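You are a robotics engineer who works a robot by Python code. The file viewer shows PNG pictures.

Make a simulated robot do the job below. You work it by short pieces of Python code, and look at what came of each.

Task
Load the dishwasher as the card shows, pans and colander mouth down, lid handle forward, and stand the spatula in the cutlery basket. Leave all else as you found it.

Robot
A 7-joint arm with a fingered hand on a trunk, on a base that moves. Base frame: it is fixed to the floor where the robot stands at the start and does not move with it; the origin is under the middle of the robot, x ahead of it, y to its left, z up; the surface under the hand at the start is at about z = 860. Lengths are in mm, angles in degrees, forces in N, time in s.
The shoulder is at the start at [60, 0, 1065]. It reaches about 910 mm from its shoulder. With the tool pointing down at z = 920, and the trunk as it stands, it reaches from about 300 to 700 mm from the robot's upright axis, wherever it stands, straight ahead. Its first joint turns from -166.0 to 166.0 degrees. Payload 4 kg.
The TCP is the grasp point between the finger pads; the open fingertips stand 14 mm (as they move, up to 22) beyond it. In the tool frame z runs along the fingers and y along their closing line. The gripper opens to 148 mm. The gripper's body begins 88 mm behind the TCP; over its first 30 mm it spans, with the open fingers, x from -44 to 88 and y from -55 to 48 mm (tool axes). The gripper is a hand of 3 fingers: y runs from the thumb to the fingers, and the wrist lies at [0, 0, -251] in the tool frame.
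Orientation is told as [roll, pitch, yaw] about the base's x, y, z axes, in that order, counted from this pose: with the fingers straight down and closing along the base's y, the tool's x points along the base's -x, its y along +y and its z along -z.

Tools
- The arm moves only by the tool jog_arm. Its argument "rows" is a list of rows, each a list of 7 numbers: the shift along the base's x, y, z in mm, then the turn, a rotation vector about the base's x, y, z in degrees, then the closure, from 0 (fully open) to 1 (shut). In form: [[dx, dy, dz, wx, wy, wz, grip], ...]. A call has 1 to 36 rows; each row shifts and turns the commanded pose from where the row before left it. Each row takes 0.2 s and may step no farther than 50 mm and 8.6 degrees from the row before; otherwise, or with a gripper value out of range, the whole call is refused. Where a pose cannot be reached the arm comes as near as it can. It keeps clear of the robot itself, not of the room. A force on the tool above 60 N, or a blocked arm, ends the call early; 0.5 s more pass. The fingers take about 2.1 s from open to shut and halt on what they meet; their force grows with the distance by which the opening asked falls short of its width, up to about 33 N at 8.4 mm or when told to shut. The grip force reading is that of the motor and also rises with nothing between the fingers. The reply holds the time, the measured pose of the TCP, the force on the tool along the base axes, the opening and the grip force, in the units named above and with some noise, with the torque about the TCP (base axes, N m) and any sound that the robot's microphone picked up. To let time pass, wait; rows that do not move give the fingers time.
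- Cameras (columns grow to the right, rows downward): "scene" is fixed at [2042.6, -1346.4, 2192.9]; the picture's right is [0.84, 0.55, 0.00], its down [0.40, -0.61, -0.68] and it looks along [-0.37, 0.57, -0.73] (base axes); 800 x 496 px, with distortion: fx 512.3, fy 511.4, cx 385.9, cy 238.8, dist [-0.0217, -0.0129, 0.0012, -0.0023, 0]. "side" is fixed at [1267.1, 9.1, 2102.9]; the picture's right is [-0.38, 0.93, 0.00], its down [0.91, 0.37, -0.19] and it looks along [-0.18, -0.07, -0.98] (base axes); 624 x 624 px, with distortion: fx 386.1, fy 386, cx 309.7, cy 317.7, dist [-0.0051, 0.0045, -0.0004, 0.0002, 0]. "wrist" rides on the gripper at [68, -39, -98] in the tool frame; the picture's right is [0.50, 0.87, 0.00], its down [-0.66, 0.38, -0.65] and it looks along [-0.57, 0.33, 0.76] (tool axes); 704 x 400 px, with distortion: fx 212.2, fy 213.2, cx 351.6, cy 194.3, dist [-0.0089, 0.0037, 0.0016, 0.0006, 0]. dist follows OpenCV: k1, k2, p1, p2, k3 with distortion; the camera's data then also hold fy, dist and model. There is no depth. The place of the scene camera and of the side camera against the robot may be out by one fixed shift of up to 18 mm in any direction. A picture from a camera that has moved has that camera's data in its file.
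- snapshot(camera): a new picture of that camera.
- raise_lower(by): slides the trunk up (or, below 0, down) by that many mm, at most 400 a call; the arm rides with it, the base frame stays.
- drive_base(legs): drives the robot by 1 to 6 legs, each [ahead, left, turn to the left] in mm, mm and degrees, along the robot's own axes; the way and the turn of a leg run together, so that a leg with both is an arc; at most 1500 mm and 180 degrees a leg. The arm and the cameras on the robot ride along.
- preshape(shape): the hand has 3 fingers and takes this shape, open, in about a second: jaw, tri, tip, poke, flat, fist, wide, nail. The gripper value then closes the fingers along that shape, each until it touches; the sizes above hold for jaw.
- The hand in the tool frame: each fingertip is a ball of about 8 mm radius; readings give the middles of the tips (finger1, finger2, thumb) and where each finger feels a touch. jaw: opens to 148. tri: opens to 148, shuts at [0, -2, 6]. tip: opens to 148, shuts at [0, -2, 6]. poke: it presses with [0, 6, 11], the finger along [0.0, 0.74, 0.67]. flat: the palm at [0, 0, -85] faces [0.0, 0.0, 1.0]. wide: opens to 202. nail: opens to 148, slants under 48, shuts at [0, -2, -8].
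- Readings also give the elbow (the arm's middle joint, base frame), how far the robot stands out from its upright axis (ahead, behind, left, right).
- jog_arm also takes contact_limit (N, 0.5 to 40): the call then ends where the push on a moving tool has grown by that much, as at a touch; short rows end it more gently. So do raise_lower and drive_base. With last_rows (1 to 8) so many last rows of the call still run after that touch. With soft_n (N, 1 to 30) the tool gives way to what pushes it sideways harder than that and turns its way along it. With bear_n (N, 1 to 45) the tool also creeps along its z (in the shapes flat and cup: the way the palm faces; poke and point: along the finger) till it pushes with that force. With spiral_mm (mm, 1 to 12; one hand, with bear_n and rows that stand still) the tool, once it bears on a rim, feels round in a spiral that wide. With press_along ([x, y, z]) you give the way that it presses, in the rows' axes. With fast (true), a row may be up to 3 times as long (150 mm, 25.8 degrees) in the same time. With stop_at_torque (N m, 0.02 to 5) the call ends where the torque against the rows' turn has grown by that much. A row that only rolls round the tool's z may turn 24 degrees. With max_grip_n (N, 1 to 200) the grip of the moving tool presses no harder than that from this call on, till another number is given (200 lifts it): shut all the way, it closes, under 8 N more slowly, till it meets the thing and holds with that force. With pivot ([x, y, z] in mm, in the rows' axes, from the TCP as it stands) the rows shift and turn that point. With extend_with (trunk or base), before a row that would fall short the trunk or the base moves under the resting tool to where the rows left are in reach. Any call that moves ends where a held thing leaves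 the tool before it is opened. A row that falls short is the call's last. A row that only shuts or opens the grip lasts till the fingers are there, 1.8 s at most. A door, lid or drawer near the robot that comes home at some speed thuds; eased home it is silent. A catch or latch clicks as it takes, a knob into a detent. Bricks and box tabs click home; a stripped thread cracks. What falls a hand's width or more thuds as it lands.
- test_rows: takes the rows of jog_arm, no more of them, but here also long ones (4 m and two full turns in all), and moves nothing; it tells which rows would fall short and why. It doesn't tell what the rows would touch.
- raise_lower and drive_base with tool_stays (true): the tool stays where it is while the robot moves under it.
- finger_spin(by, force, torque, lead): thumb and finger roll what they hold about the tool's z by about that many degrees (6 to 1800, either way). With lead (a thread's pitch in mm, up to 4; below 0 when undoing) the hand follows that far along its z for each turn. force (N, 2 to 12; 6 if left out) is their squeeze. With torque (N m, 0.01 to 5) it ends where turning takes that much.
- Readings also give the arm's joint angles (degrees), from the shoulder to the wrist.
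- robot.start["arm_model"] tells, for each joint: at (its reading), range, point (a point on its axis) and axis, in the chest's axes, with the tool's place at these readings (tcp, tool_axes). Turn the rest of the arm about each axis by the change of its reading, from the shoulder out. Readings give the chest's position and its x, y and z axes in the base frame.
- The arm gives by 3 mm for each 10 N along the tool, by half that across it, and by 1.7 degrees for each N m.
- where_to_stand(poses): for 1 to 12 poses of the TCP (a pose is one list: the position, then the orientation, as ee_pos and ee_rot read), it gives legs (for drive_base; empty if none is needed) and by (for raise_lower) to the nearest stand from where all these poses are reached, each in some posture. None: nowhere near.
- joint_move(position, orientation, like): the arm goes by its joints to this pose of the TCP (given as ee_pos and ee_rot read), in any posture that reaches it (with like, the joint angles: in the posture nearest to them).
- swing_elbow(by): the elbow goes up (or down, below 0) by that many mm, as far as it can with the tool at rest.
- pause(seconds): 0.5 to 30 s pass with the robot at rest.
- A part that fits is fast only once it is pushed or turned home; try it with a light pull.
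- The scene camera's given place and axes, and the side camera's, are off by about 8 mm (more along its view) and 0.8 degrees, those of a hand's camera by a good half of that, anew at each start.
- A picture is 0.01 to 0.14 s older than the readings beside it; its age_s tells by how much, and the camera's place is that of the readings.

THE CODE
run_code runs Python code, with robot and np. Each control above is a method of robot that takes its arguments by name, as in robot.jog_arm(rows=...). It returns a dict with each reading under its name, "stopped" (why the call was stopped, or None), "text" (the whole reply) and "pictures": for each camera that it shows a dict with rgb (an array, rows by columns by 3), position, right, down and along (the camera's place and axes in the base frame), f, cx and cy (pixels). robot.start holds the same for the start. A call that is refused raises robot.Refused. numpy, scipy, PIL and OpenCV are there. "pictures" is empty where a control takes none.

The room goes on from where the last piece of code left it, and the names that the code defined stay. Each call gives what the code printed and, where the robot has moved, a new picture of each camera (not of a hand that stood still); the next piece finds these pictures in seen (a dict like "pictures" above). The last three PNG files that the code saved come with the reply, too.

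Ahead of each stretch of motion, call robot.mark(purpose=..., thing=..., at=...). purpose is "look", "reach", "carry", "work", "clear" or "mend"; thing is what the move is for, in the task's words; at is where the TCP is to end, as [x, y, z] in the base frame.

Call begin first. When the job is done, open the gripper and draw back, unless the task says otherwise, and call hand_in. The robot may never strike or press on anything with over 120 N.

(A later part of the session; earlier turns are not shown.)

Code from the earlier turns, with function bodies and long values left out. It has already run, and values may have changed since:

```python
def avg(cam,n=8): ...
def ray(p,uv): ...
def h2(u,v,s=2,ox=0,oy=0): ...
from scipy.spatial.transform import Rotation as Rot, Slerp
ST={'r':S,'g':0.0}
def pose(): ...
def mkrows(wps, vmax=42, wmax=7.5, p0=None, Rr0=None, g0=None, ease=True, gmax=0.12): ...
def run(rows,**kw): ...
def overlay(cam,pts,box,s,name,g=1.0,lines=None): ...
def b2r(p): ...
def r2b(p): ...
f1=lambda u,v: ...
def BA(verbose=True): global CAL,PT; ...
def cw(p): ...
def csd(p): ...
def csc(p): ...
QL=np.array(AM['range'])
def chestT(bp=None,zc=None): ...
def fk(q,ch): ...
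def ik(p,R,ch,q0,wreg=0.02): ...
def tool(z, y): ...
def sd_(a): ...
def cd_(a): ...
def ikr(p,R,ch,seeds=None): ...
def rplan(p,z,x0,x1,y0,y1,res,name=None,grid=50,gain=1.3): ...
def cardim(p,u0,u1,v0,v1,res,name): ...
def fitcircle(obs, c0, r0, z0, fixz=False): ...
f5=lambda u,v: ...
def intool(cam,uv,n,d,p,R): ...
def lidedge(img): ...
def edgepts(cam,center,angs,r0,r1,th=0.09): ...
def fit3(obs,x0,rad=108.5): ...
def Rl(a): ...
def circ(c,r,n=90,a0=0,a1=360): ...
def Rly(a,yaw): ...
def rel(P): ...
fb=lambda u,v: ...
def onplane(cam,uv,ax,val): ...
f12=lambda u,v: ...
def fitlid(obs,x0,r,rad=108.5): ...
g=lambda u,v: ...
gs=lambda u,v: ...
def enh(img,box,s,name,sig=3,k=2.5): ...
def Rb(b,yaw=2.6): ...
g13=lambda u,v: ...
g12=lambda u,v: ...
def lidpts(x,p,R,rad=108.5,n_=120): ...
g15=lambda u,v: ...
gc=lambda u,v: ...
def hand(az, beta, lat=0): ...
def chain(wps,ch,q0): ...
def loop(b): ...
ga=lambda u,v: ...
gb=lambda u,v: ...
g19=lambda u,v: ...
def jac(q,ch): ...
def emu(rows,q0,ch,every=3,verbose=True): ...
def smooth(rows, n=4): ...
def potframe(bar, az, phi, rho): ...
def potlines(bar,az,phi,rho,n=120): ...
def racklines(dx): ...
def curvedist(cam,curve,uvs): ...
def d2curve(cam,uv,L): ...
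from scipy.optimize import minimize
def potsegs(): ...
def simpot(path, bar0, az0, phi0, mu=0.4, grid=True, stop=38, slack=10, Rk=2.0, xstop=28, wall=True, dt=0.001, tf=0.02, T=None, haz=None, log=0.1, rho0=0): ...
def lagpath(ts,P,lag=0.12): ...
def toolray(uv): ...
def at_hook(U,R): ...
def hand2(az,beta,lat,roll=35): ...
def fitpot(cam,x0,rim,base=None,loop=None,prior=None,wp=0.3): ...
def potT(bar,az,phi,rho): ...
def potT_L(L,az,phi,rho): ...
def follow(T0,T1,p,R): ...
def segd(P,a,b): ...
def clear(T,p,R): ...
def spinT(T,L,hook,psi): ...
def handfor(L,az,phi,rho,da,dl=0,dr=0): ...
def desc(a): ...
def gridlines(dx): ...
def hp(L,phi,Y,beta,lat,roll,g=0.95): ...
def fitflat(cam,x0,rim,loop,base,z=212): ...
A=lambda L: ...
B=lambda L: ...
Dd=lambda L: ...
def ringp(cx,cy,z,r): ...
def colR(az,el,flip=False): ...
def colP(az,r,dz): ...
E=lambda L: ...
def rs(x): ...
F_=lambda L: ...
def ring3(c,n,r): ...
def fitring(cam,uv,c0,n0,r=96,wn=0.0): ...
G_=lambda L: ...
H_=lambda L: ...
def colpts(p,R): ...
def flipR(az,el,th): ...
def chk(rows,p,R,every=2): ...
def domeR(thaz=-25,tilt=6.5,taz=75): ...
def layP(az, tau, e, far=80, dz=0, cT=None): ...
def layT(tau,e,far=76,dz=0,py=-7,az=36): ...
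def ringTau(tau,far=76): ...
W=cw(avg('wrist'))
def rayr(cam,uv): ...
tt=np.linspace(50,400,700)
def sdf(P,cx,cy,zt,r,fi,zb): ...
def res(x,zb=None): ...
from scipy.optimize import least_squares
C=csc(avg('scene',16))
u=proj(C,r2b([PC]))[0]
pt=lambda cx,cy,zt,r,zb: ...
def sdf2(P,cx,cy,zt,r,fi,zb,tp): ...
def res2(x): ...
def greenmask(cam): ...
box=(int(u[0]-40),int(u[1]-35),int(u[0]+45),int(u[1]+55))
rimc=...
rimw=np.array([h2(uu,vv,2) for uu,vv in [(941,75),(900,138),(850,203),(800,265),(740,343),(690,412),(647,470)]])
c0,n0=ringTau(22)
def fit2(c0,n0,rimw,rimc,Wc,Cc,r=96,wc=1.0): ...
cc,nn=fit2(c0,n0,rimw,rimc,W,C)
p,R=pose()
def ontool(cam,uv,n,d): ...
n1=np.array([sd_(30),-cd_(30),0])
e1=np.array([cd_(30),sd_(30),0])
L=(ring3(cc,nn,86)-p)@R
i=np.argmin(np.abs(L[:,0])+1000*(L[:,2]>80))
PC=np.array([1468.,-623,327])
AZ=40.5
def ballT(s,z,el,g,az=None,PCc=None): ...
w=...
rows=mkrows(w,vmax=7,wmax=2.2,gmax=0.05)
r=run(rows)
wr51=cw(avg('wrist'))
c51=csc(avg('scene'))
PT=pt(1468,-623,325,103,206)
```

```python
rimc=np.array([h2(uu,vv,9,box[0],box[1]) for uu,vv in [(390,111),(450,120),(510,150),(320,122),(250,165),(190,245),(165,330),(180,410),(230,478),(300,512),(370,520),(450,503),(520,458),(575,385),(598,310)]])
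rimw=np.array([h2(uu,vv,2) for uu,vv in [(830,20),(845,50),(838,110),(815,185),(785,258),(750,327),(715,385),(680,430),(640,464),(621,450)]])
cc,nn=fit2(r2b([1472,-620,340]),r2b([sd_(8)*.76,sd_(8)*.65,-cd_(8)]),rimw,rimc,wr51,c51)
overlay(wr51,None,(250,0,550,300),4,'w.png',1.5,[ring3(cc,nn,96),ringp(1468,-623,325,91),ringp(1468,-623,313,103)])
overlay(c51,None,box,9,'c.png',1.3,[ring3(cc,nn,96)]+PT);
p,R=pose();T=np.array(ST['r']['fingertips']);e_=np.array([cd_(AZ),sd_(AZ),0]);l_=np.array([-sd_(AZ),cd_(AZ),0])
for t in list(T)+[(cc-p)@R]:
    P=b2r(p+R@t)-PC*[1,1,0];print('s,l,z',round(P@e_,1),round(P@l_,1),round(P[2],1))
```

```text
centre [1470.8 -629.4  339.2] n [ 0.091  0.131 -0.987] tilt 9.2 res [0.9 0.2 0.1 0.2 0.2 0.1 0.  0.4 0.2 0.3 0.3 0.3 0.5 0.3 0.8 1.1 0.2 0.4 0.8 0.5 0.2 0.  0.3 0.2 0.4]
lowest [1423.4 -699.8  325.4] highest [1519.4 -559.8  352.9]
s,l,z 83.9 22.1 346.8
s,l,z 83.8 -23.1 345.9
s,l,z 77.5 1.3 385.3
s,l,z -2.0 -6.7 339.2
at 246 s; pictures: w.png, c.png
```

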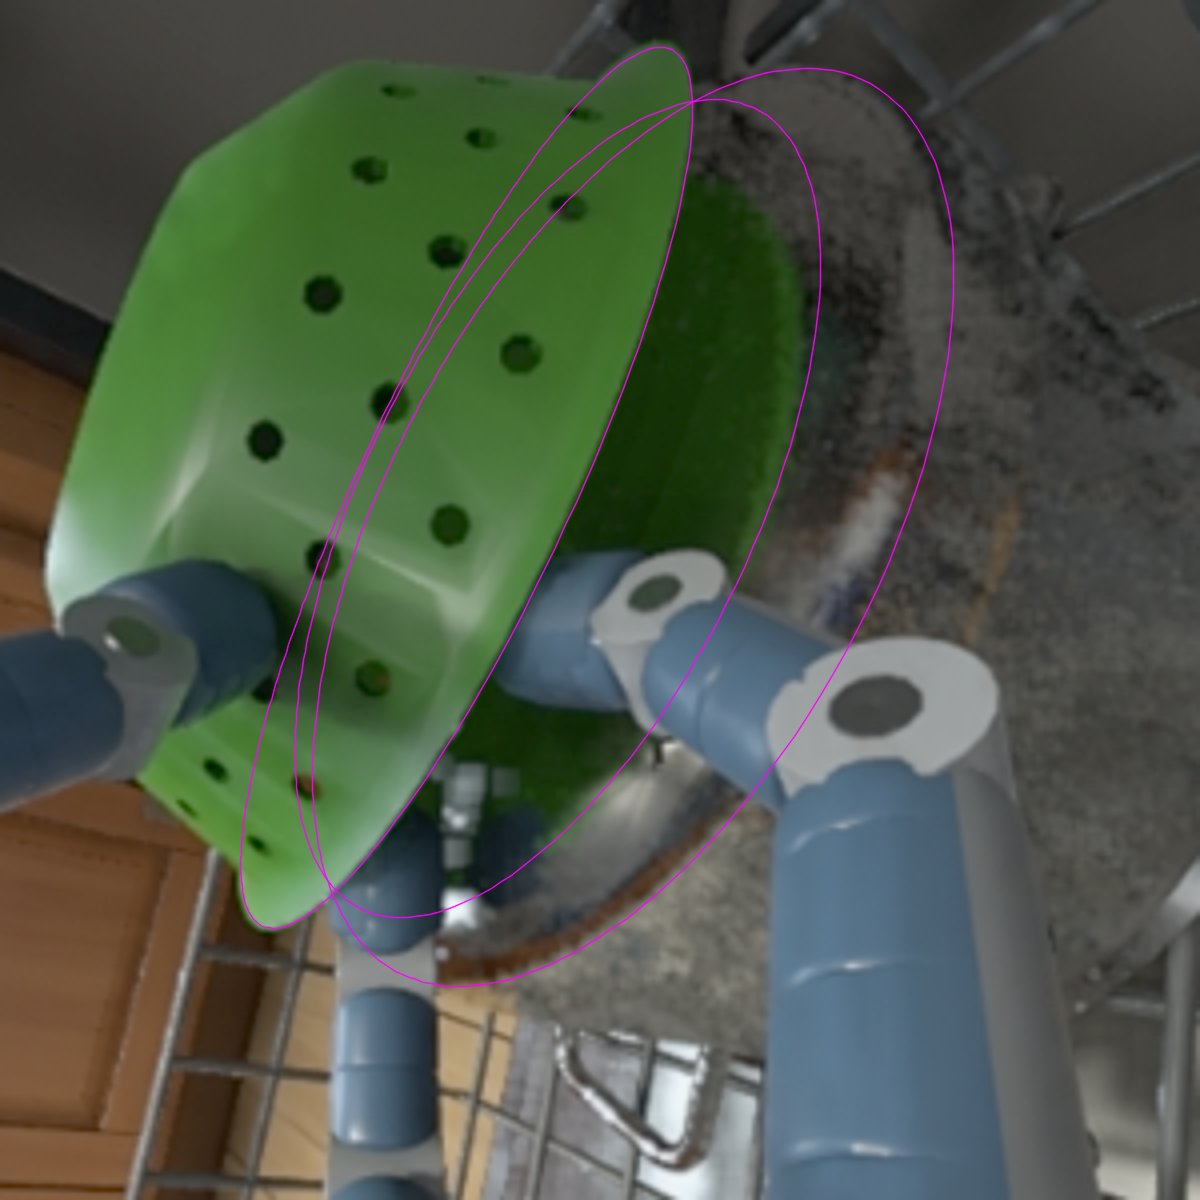

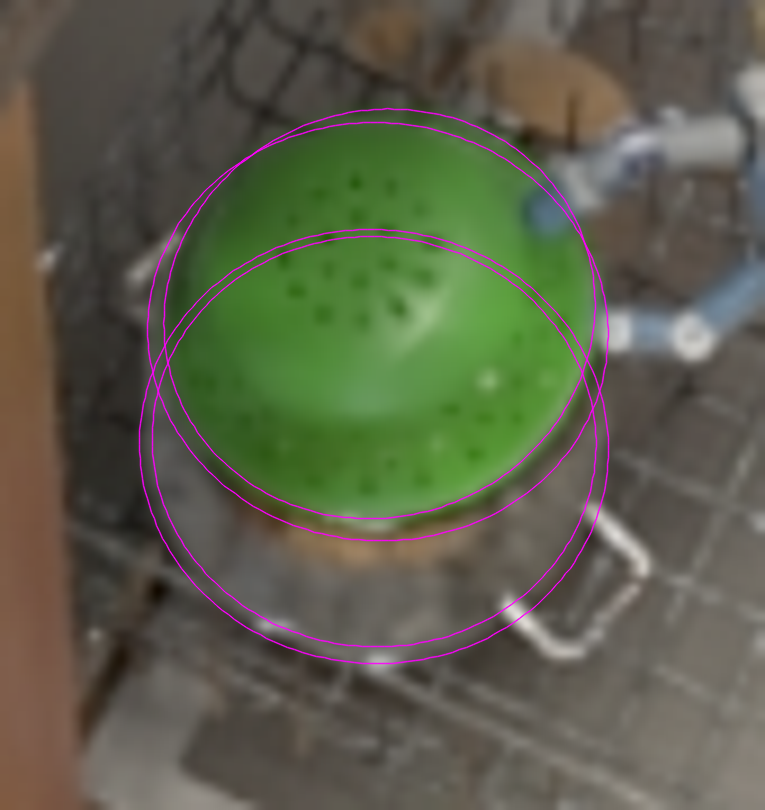

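```python
def thumbT(s,l,z,el,g=0.68,rad=26.0):
    Rh=colR(AZ,el);P=PC*[1,1,0]+s*e_+l*l_+[0,0,z];return r2b(P)-Rh@[0,-rad,3.3],Rh,g
w=[thumbT(78.5,4,381,14),thumbT(79,5,378.5,22),thumbT(80.5,5,374.5,36)]
rows=mkrows(w,vmax=6,wmax=3,gmax=0.05);print(len(rows))
q=emu(rows,ST['r']['joint angles'],chestT(),4)
robot.mark(purpose='carry',thing='colander',at=[float(v) for v in w[-1][0]])
r=run(rows)
wr52=cw(avg('wrist'));c52=csc(avg('scene'))
overlay(wr52,None,(150,0,600,300),3,'w.png',1.5,[ringp(1468,-623,325,96),ringp(1468,-623,313,103)])
overlay(c52,None,box,9,'c.png',1.3,[ringp(1468,-623,325,96)]);
```

```text
10
0 [1532. -566.  358.] q [ -37.   69.  -32.  103. -101.   47.   -5.] elb [1820. -252.  677.] d 468.0 err 0.0
4 [1535. -560.  356.] q [ -35.   61.  -31.  106. -102.   36.  -10.] elb [1800. -246.  720.] d 455.0 err 0.0
8 [1539. -556.  355.] q [-31.  54. -30. 106. -95.  26. -24.] elb [1773. -240.  756.] d 454.0 err 0.0
9 [1539. -556.  355.] q [-30.  53. -29. 106. -93.  25. -26.] elb [1769. -239.  759.] d 455.0 err 0.0
t 247.9 stop: None pos [1591.5, -392.9, 355.8] rot [-54.0, -0.6, -43.4] F [0.7, -0.2, -0.5] M [0.0, -0.01, 0.02] open 47.3 gf 0.0
  q [-30.2, 53.0, -29.4, 106.4, -93.9, 24.5, -25.4] elbow [1782.8, -54.2, 760.0] base [1626.0, 251.5, -84.5] trunk [-15.0, 575.0]
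   {'stopped': None, 'time_s': 247.9, 'ee_pos': [1591.5, -392.9, 355.8], 'ee_rot': [-54.0, -0.6, -43.4], 'wrist_force': [0.7, -0.2, -0.5], 'moment': [0.0, -0.01, 0.02], 'opening': 47.3, 'grip_force': 0.0, 'shape': 'jaw', 'fingertips': [[26.9, 15.7, 5.7], [-27.8, 16.2, 6.8], [-0.3, -32.1, 5.9]], 'joint angles': [-30.2, 53.0, -29.4, 106.4, -93.9, 24.5, -25.4], 'elbow': [1782.8, -54.2, 760.0], "joints allow a turn about the tool's z of": [200.0, -140.0], 'trunk travel left (down, up)': [-15.0, 575.0], 'robot x, y, heading': [1626.0, 251.5, -84.5], 'stands out': [669.0, 328.0, 312.0, 306.0], 'chest position': [1624.6, 251.5, 582.8], 'chest axes': [[0.0974, -0.9952, 0.0], [0.9952, 0.0974, 0.0], [0.0, 0.0, 1.0]], 'stops so far': 1}
at 248 s; pictures: scene, wrist, side, w.png, c.png
```

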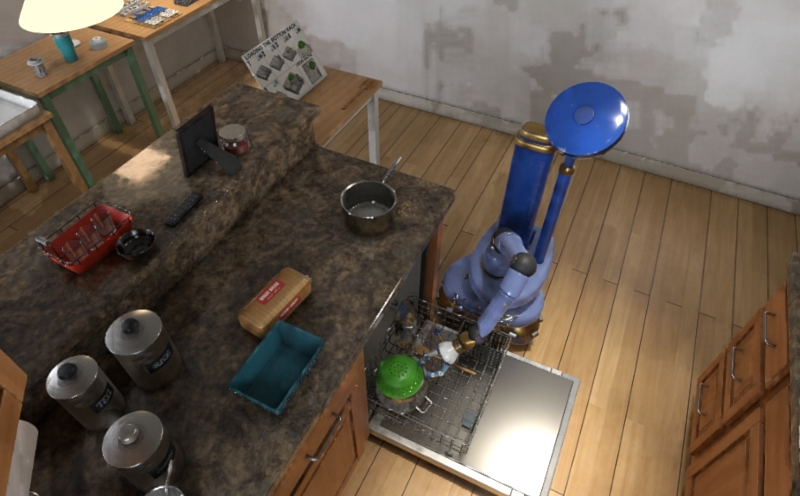

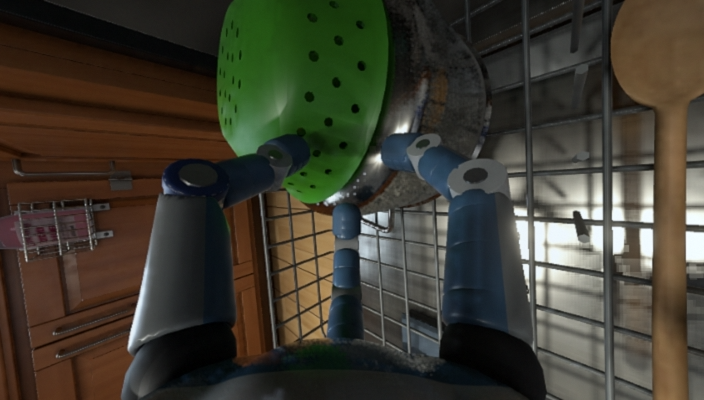

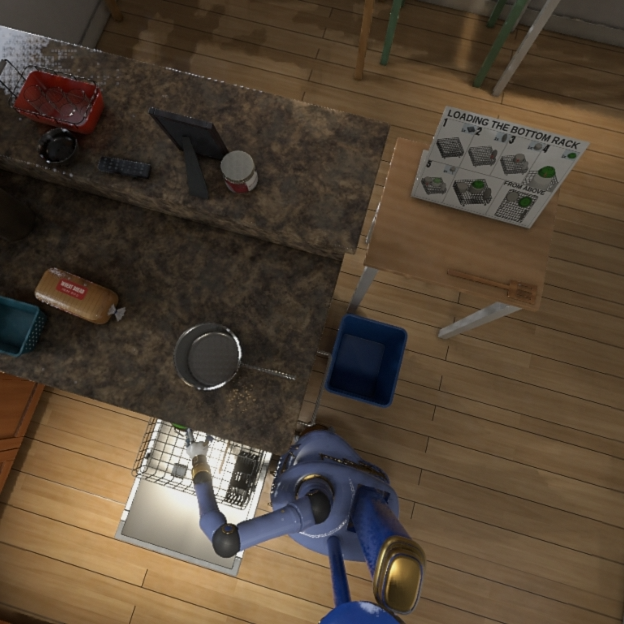

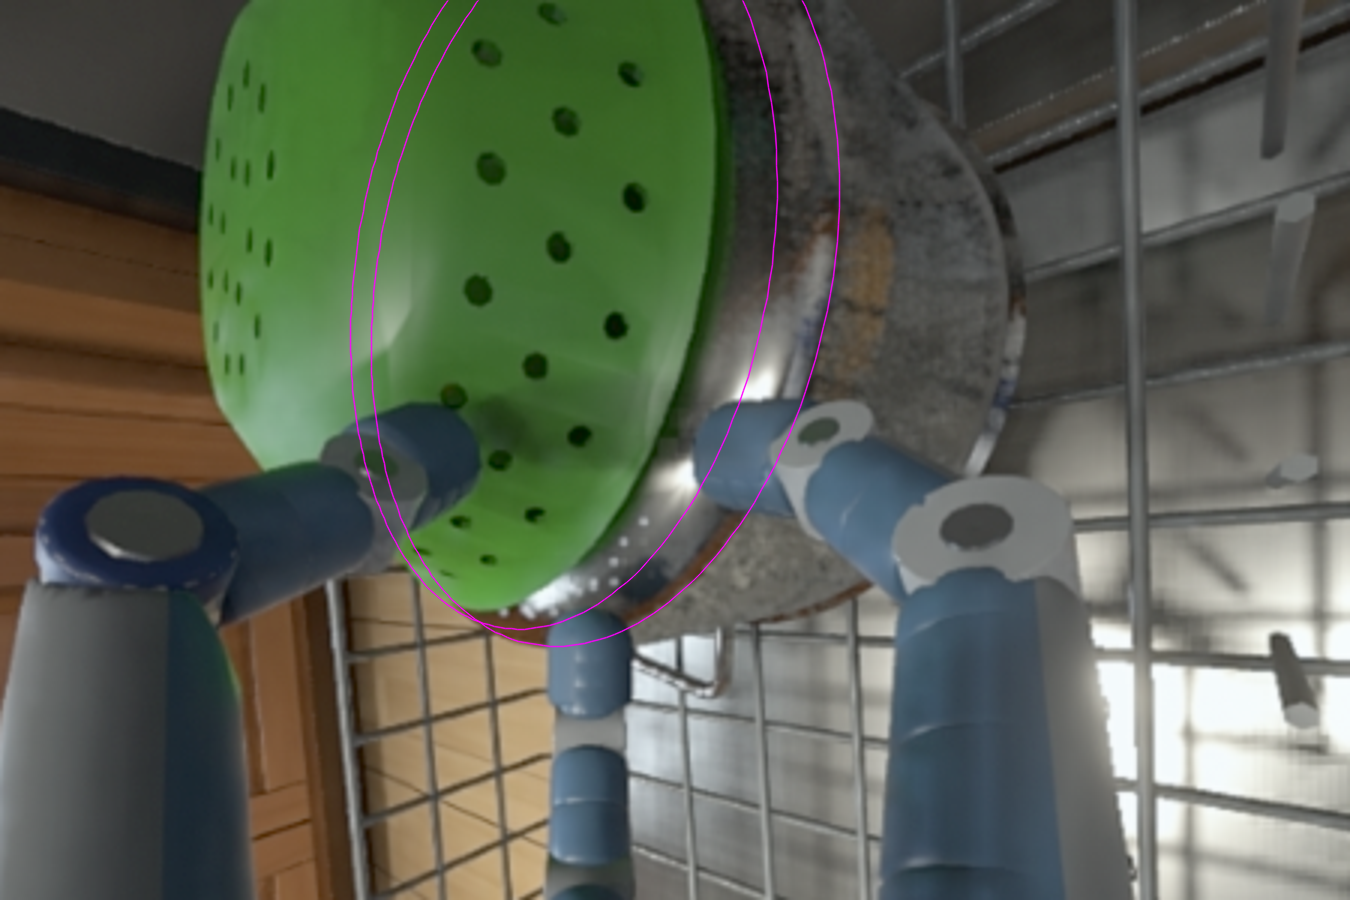

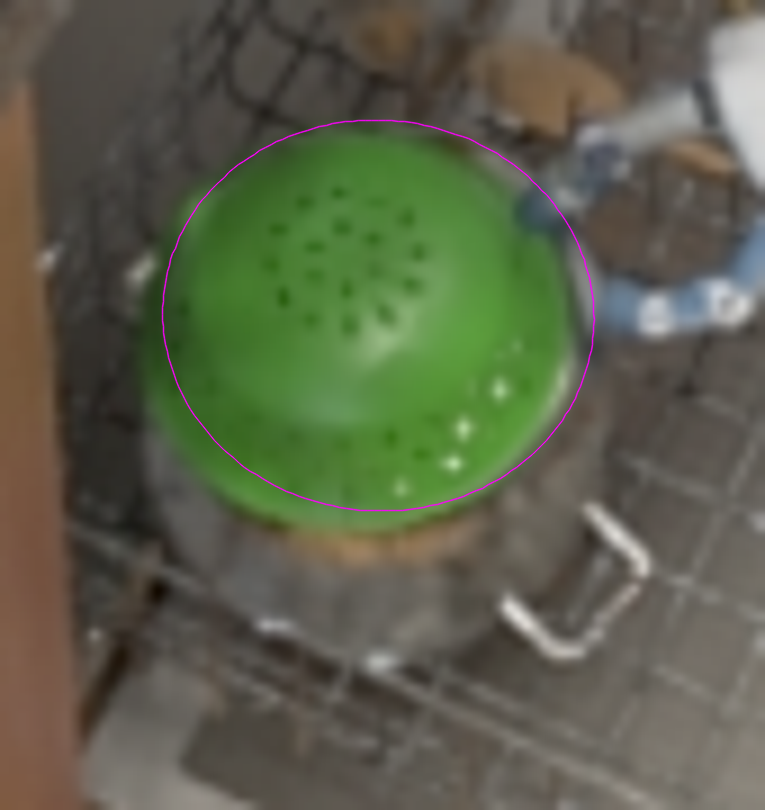

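```python
rimc=np.array([h2(uu,vv,9,box[0],box[1]) for uu,vv in [(360,133),(430,145),(490,180),(270,152),(195,205),(150,285),(140,360),(165,440),(220,498),(290,528),(360,532),(440,513),(505,470),(555,400),(572,330)]])
rimw=np.array([h2(uu,vv,3,150,0) for uu,vv in [(698,5),(712,80),(715,170),(707,270),(685,380),(645,470),(590,550),(530,595),(480,610),(440,595)]])
cc,nn=fit2(r2b([1458,-632,326]),np.array([0,0,-1.]),rimw,rimc,wr52,c52)
overlay(wr52,None,(150,0,600,300),3,'w.png',1.5,[ring3(cc,nn,96)])
P=b2r(cc)-PC;print(P@e_,P@l_)
# refit the pot from this view
jun2=np.array([h2(u_,v_,3,150,0) for u_,v_ in [(965,150),(995,200),(1008,270),(1005,350),(990,420),(850,590),(780,615),(700,628)]])
o2=b2r(np.array(wr52['position']));Dj2=rayr(wr52,jun2);Ds2=rayr(wr52,np.array([h2(u_,v_,3,150,0) for u_,v_ in [(850,20),(900,78),(940,120),(490,630),(540,645)]]))
def res3(x):
    cx,cy,zt,r,fi,zb,tp=x
    Pj=o2+Dj2*((zb-o2[2])/Dj2[:,2])[:,None]
    return np.r_[np.hypot(Pj[:,0]-cx,Pj[:,1]-cy)-r-tp*(zt-zb)/120, sdf2(o2+Ds2[:,None]*tt[None,:,None],cx,cy,zt,r,fi,150,tp).min(1)]
f=lambda x:np.r_[res2(x)[0],res2(x)[1],res2(x)[2]*0.4,res3(x),(x[4]-14)*0.2,(x[5]-205)*0.3]
o=least_squares(f,[1469.5,-620,327,101,14,205,0]);print(o.x.round(1),o.fun.round(1))
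```

```text
centre [1461.9 -634.3  321.2] n [ 0.061  0.061 -0.996] tilt 4.9 res [0.7 0.2 0.7 0.3 0.7 0.3 0.1 0.4 0.4 0.2 0.2 0.  0.4 0.2 0.  0.2 0.1 0.4 0.5 0.2 0.1 0.2 0.2 0.1 0.2]
lowest [1401.5 -695.   313.8] highest [1521.4 -572.7  328.6]
-11.955413307474789 -4.652013101713039
[1468.4 -621.8  323.5  102.1   11.4  209.9    6.1] [-0.5  0.9  0.7  0.2  0.   0.  -0.2  1.1  0.4 -0.7 -2.2 -1.3  0.4  0.1 -1.8 -1.4 -0.7  0.2  0.5  0.1  0.  -0.6 -1.6  0.5 -0.2 -0.2 -0.  -1.7 -0.7 -1.2 -0.4  0.8  0.5  0.8  1.9  0.8 -0.7  4.4  0.6
 -0.3 -0.5 -0.2 -0.1 -0.5  1.5]
at 248 s; pictures: w.png
```

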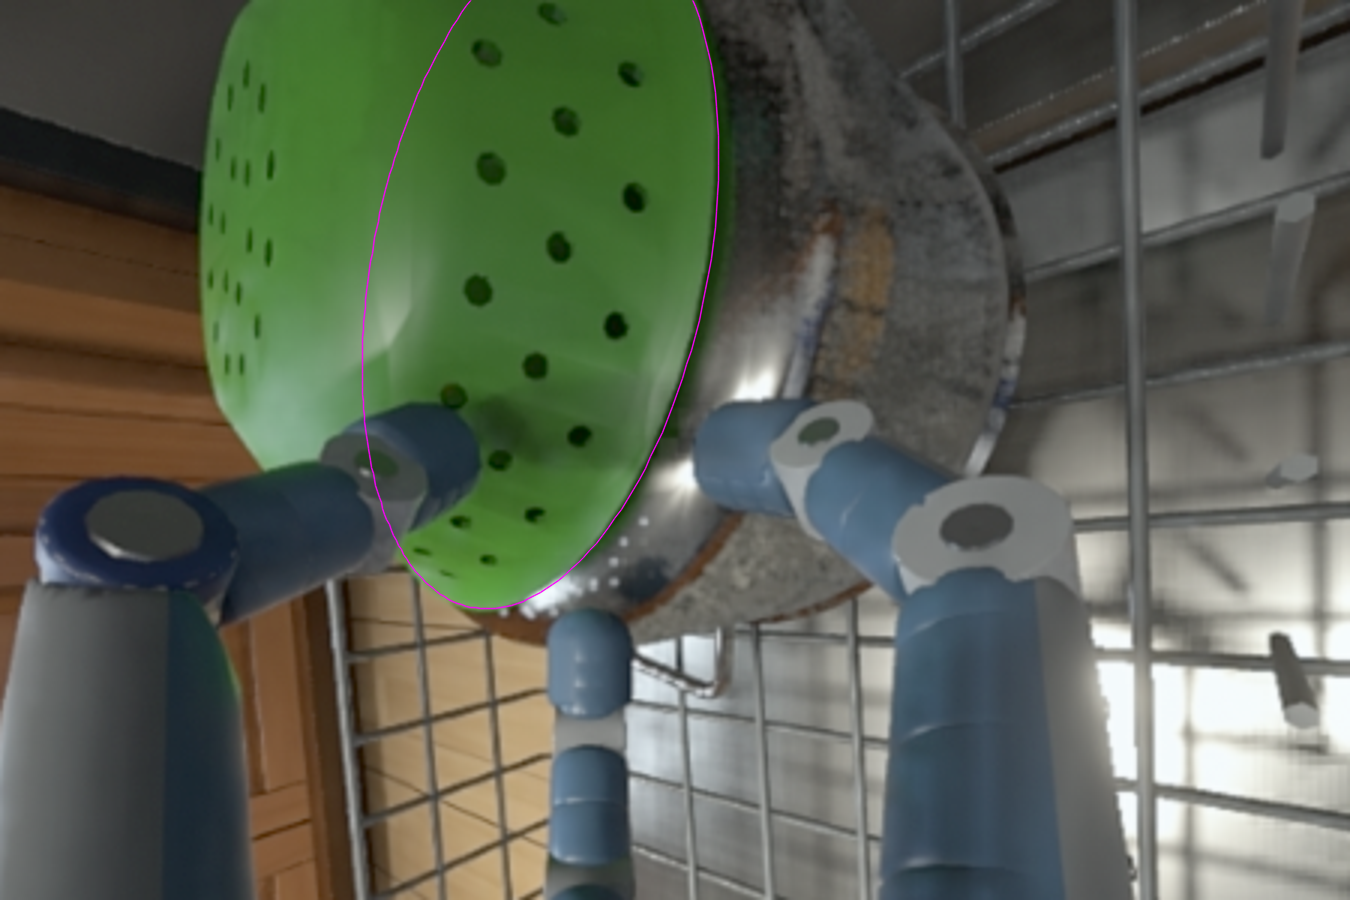

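```python
PC=np.array([1468.4,-622,324.])
def leanR(lean,azl,azy):
    ax=np.array([sd_(lean)*cd_(azl),sd_(lean)*sd_(azl),cd_(lean)]);return tool(-ax,[cd_(azy),sd_(azy),0])
Rg=leanR(8,72,5);tips=np.array([[71,41,6],[-71,41,6],[0,-82,6.]])
def slack(pp,Rr,c,n,tp=tips):
    P=pp+tp@Rr.T-c;v=-(P@n);u_=np.linalg.norm(P+np.outer(v,n),axis=1);return (u_-(97-0.577*v))*0.866,v
o=least_squares(lambda x:slack(x,Rg,cc,nn)[0]-3.5,cc+[0,0,40]);pg=o.x;print(b2r(pg),slack(pg,Rg,cc,nn));desc((pg,Rg))
Rl_=Rot.from_rotvec(np.cross(nn,[0,0,-1.])).as_matrix();print((Rl_@nn).round(3))
c1=r2b(PC+[0,0,0.5]);pg2=c1+Rl_@(pg-cc);Rg2=Rl_@Rg;desc((pg2,Rg2))
w=[(r2b([1552,-547,385]),colR(38,44),0.55),(r2b([1535,-565,430]),leanR(28,50,22),0.15),(r2b([1480,-615,435]),leanR(13,68,8),0),(pg+[0,0,40],Rg,0),(pg,Rg,0)]
rows=mkrows(w,vmax=30,wmax=6,gmax=0.1);print(len(rows))
q=emu(rows,ST['r']['joint angles'],chestT(),2);print(QL)
print(robot.test_rows(rows=rows)['text'])
```

```text
[1465.50990817 -625.05646445  361.80198886] (array([3.5, 3.5, 3.5]), array([15.91271122, 41.90491172, 43.55270228]))
[1466. -625.  362.] wrist [1476. -592.  610.] d 635.0 beta 2.0 lat 8.0 cam [1425. -548.  452.] f2 base [1497. -651.  453.] f1 base [1490. -572.  443.]
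[ 0.  0. -1.]
[1474. -610.  364.] wrist [1500. -562.  609.] d 600.0 beta 6.0 lat 11.0 cam [1439. -528.  452.] f2 base [1511. -631.  454.] f1 base [1503. -552.  440.]
14
0 [1546. -551.  368.] q [-29.  49. -28. 106. -85.  24. -36.] elb [1758. -231.  778.] d 454.0 err 0.0
2 [1550. -547.  398.] q [-18.  40. -17. 104. -63.  27. -61.] elb [1706. -216.  817.] d 464.0 err 0.0
4 [1544. -554.  419.] q [ -6.  36.  -7. 100. -49.  29. -74.] elb [1661. -207.  833.] d 480.0 err 0.0
6 [1534. -564.  430.] q [  5.  36.   3.  95. -36.  31. -85.] elb [1621. -206.  834.] d 500.0 err 0.0
8 [1506. -591.  434.] q [ 16.  43.  12.  79. -24.  44. -97.] elb [1575. -227.  805.] d 557.0 err 0.0
10 [1473. -619.  429.] q [  21.   55.   16.   55.  -17.   60. -103.] elb [1542. -260.  745.] d 619.0 err 0.0
12 [1464. -624.  374.] q [  21.   64.   15.   46.  -16.   63. -104.] elb [1535. -280.  697.] d 635.0 err 0.0
13 [1464. -624.  362.] q [  21.   65.   15.   47.  -16.   61. -104.] elb [1535. -282.  692.] d 635.0 err 0.0
[[-164.  164.]
 [ -84.  118.]
 [-147.  147.]
 [   2.  147.]
 [-164.  164.]
 [-115.  115.]
 [-172.  172.]]
every row is in reach
fingertips at the last pose, as now bent (base frame): [[1531.0, -439.0, 352.0], [1542.0, -493.0, 359.0], [1490.0, -474.0, 358.0]]
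at 248 s; pictures: scene, wrist, side
```

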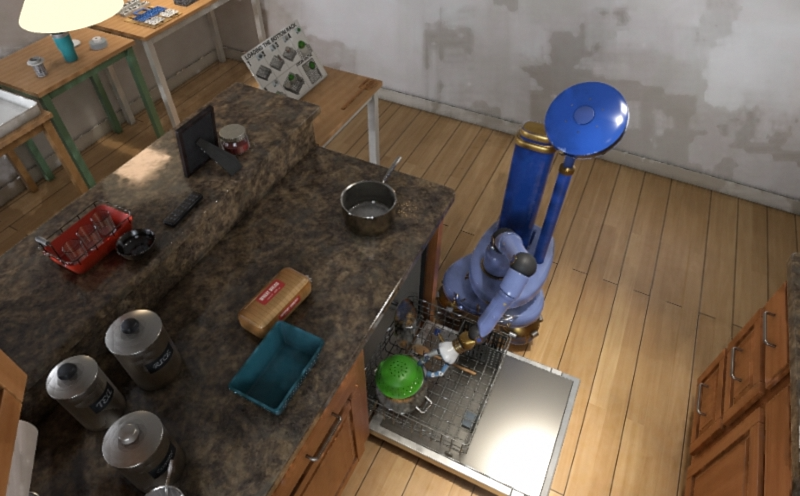

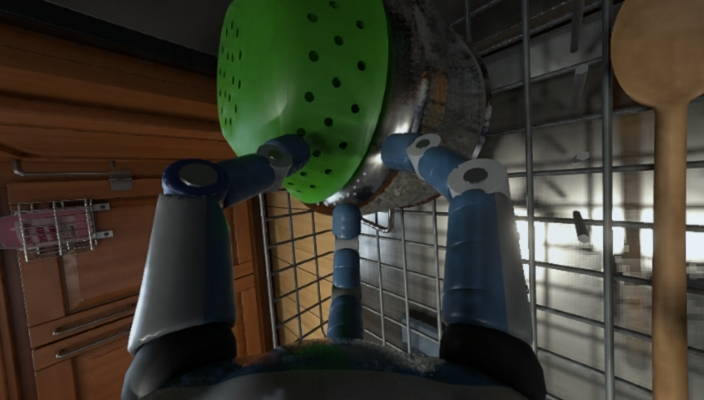

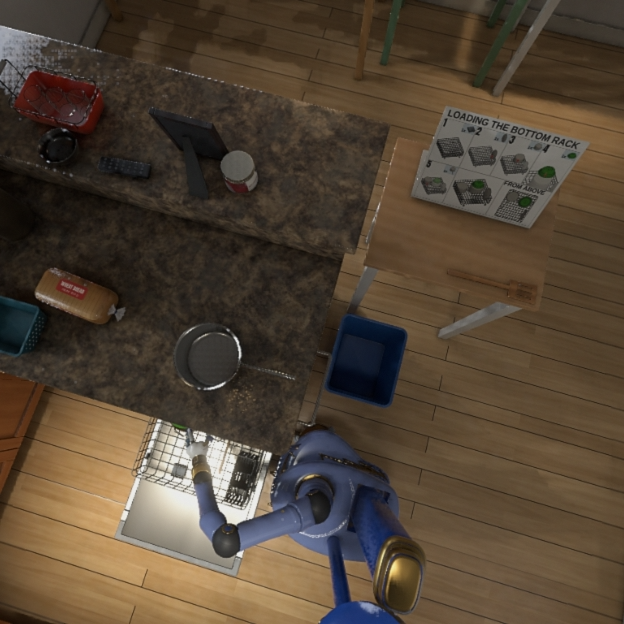

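```python
Rg=leanR(6,72,5)
o=least_squares(lambda x:slack(x,Rg,cc,nn)[0]-4.5,cc+[0,0,40]);pg=o.x+r2b([0.5,1,0]);print(b2r(pg),slack(pg,Rg,cc,nn));desc((pg,Rg))
w=[(r2b([1552,-547,385]),colR(38,44),0.55),(r2b([1535,-565,430]),leanR(28,50,22),0.15),(r2b([1482,-613,432]),leanR(12,68,8),0),(pg+[0,0,35],Rg,0)]
rows=mkrows(w,vmax=26,wmax=5.5,gmax=0.1)
rows2=mkrows([(pg,Rg,0)],vmax=10,p0=w[-1][0],Rr0=Rg,g0=0,ease=False)
rows=rows+rows2;print(len(rows))
robot.mark(purpose='reach',thing='colander',at=[float(v) for v in pg])
r=run(rows)
wr53=cw(avg('wrist'));c53=csc(avg('scene'))
overlay(wr53,None,(0,0,704,400),2,'w.png',1.5,[ring3(cc,nn,96),ringp(1468.4,-622,312,102)])
overlay(c53,None,box,9,'c.png',1.3,[ring3(cc,nn,96)]);
```

```text
[1465.12421863 -626.32347384  363.4904209 ] (array([5.41900966, 4.10450284, 4.05371227]), array([20.43728536, 41.93099507, 44.227092  ]))
[1465. -626.  363.] wrist [1473. -601.  613.] d 645.0 beta 2.0 lat 6.0 cam [1424. -552.  456.] f2 base [1495. -655.  454.] f1 base [1488. -576.  446.]
18
t 252.0 stop: None pos [1521.3, -467.9, 363.5] rot [-2.5, -5.2, -78.8] F [-1.3, -0.8, 2.3] M [-0.1, 0.04, -0.03] open 147.1 gf 0.0
  q [20.0, 68.2, 15.4, 40.2, -16.1, 67.1, -104.7] elbow [1563.2, -123.1, 675.5] base [1626.0, 251.4, -84.5] trunk [-15.0, 575.0]
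   {'stopped': None, 'time_s': 252.0, 'ee_pos': [1521.3, -467.9, 363.5], 'ee_rot': [-2.5, -5.2, -78.8], 'wrist_force': [-1.3, -0.8, 2.3], 'moment': [-0.1, 0.04, -0.03], 'opening': 147.1, 'grip_force': 0.0, 'shape': 'jaw', 'fingertips': [[71.1, 41.5, 5.4], [-72.4, 42.1, 5.2], [0.8, -84.1, 4.6]], 'touch': [None, [-66.6, 37.0, 6.4], [-0.8, -77.2, 8.6]], 'joint angles': [20.0, 68.2, 15.4, 40.2, -16.1, 67.1, -104.7], 'elbow': [1563.2, -123.1, 675.5], "joints allow a turn about the tool's z of": [290.0, -70.0], 'trunk travel left (down, up)': [-15.0, 575.0], 'robot x, y, heading': [1626.0, 251.4, -84.5], 'stands out': [788.0, 328.0, 312.0, 306.0], 'chest position': [1624.5, 251.5, 582.8], 'chest axes': [[0.0973, -0.9953, 0.0], [0.9953, 0.0973, 0.0], [0.0, 0.0, 1.0]], 'stops so far': 1}
at 252 s; pictures: scene, wrist, side, w.png, c.png
```

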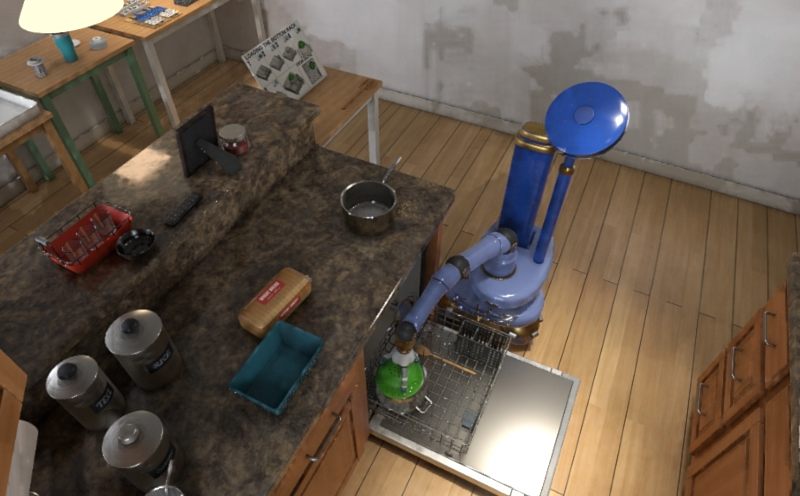

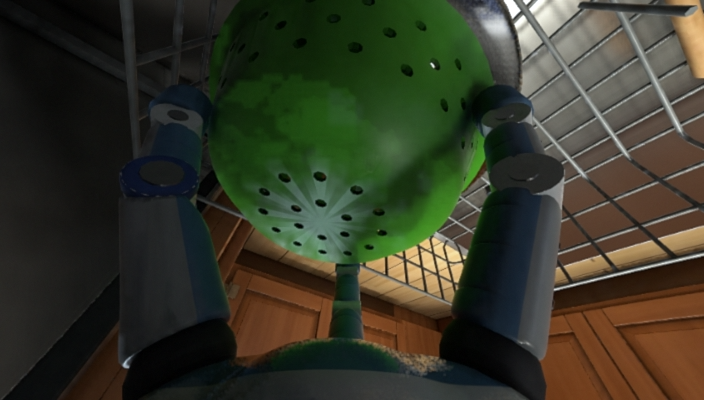

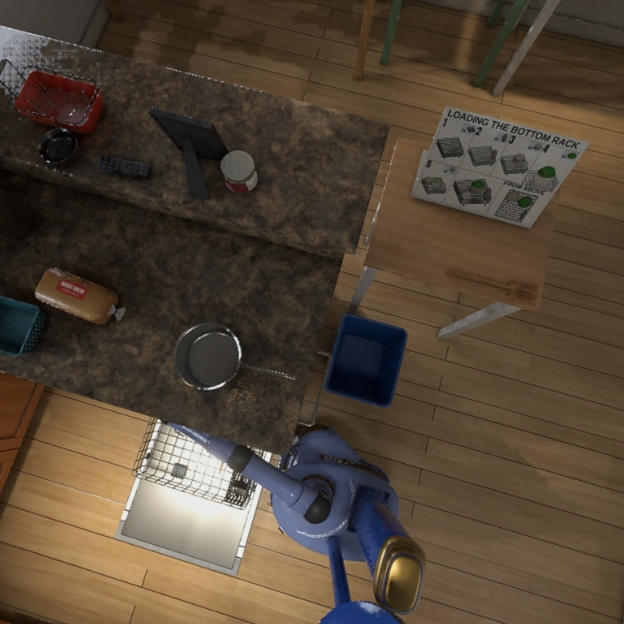

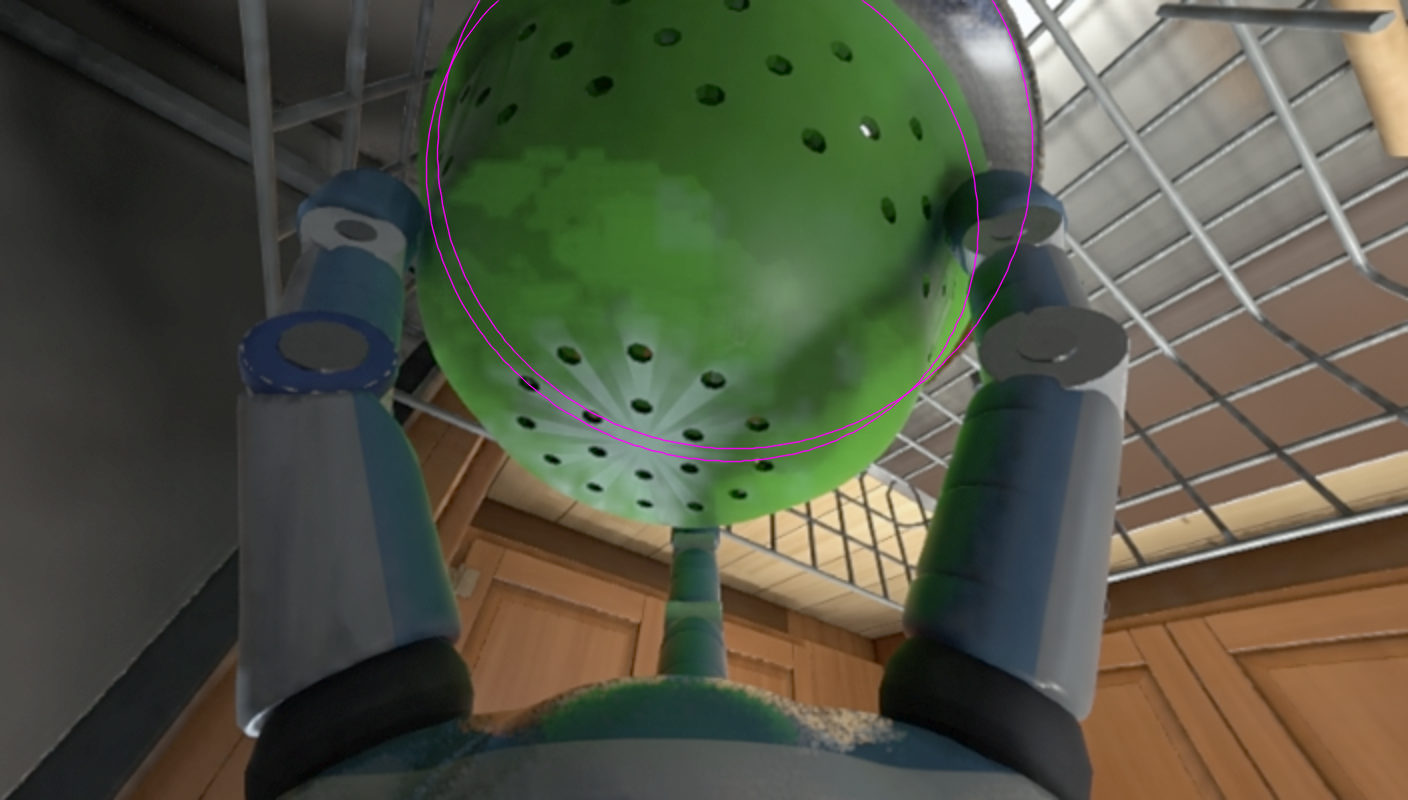

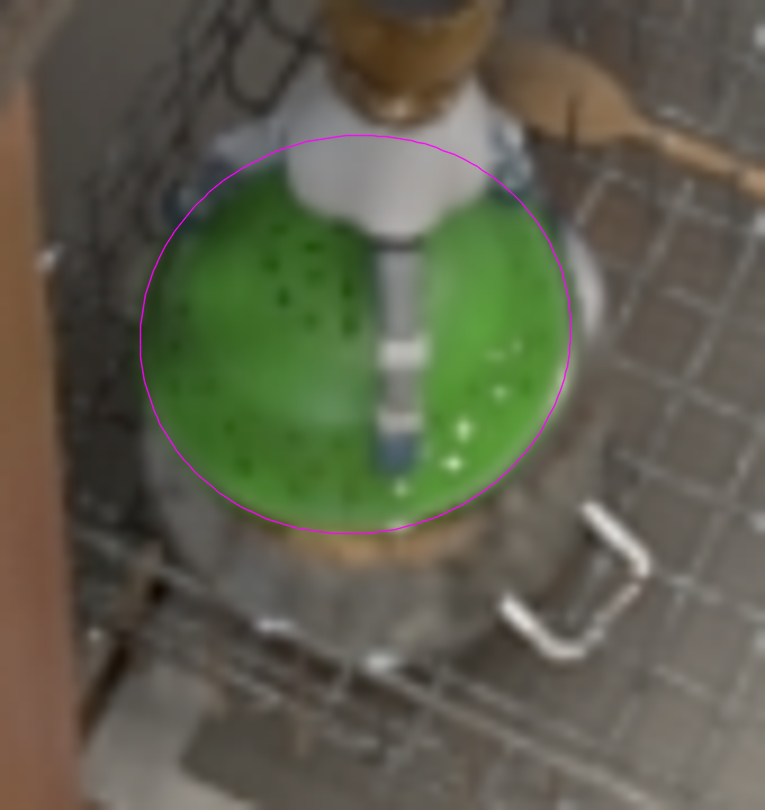

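```python
p,R=pose()
def colstep(fr,ft,dz=0):
    Rr=Rot.from_rotvec(np.cross(nn,[0,0,-1.])*fr).as_matrix();c=cc+(r2b(PC+[0,0,0.5])-cc)*ft+[0,0,dz]
    return c+Rr@(p-cc),Rr@R
w=[(*colstep(0.35,0.1,0.5),0.04),(*colstep(0.8,0.35,1.0),0.10),(*colstep(1,0.7,1),0.10),(*colstep(1,1.0,0.5),0.10)]
rows=mkrows(w,vmax=3.0,wmax=1.0,gmax=0.04);print(len(rows))
robot.mark(purpose='mend',thing='colander',at=[float(v) for v in w[-1][0]])
r=run(rows,max_grip_n=3)
wr54=cw(avg('wrist'));c54=csc(avg('scene'))
tg=[ringp(1468.4,-622,324,96)]
overlay(wr54,None,(0,0,704,400),2,'w.png',1.5,tg+[ringp(1468.4,-622,312,102)])
overlay(c54,None,box,9,'c.png',1.3,tg);
```

```text
9
t 254.1 stop: None pos [1528.6, -453.1, 365.7] rot [-6.1, -8.3, -78.4] F [-0.6, -1.5, 2.1] M [-0.07, -0.03, -0.01] open 145.6 gf 3.3
  q [19.8, 59.1, 13.4, 58.6, -18.1, 54.2, -99.7] elbow [1562.8, -108.7, 725.1] base [1626.0, 251.5, -84.5] trunk [-15.0, 575.0]
   {'stopped': None, 'time_s': 254.1, 'ee_pos': [1528.6, -453.1, 365.7], 'ee_rot': [-6.1, -8.3, -78.4], 'wrist_force': [-0.6, -1.5, 2.1], 'moment': [-0.07, -0.03, -0.01], 'opening': 145.6, 'grip_force': 3.3, 'shape': 'jaw', 'fingertips': [[68.9, 40.1, 6.0], [-72.4, 42.1, 5.2], [0.1, -80.8, 4.4]], 'touch': [[64.6, 37.6, 10.2], [-66.2, 37.3, 8.5], [-0.3, -76.5, 7.1]], 'joint angles': [19.8, 59.1, 13.4, 58.6, -18.1, 54.2, -99.7], 'elbow': [1562.8, -108.7, 725.1], "joints allow a turn about the tool's z of": [300.0, -80.0], 'trunk travel left (down, up)': [-15.0, 575.0], 'robot x, y, heading': [1626.0, 251.5, -84.5], 'stands out': [773.0, 328.0, 312.0, 306.0], 'chest position': [1624.5, 251.5, 582.8], 'chest axes': [[0.0973, -0.9953, 0.0], [0.9953, 0.0973, 0.0], [0.0, 0.0, 1.0]], 'stops so far': 1}
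at 254 s; pictures: scene, wrist, side, w.png, c.png
```

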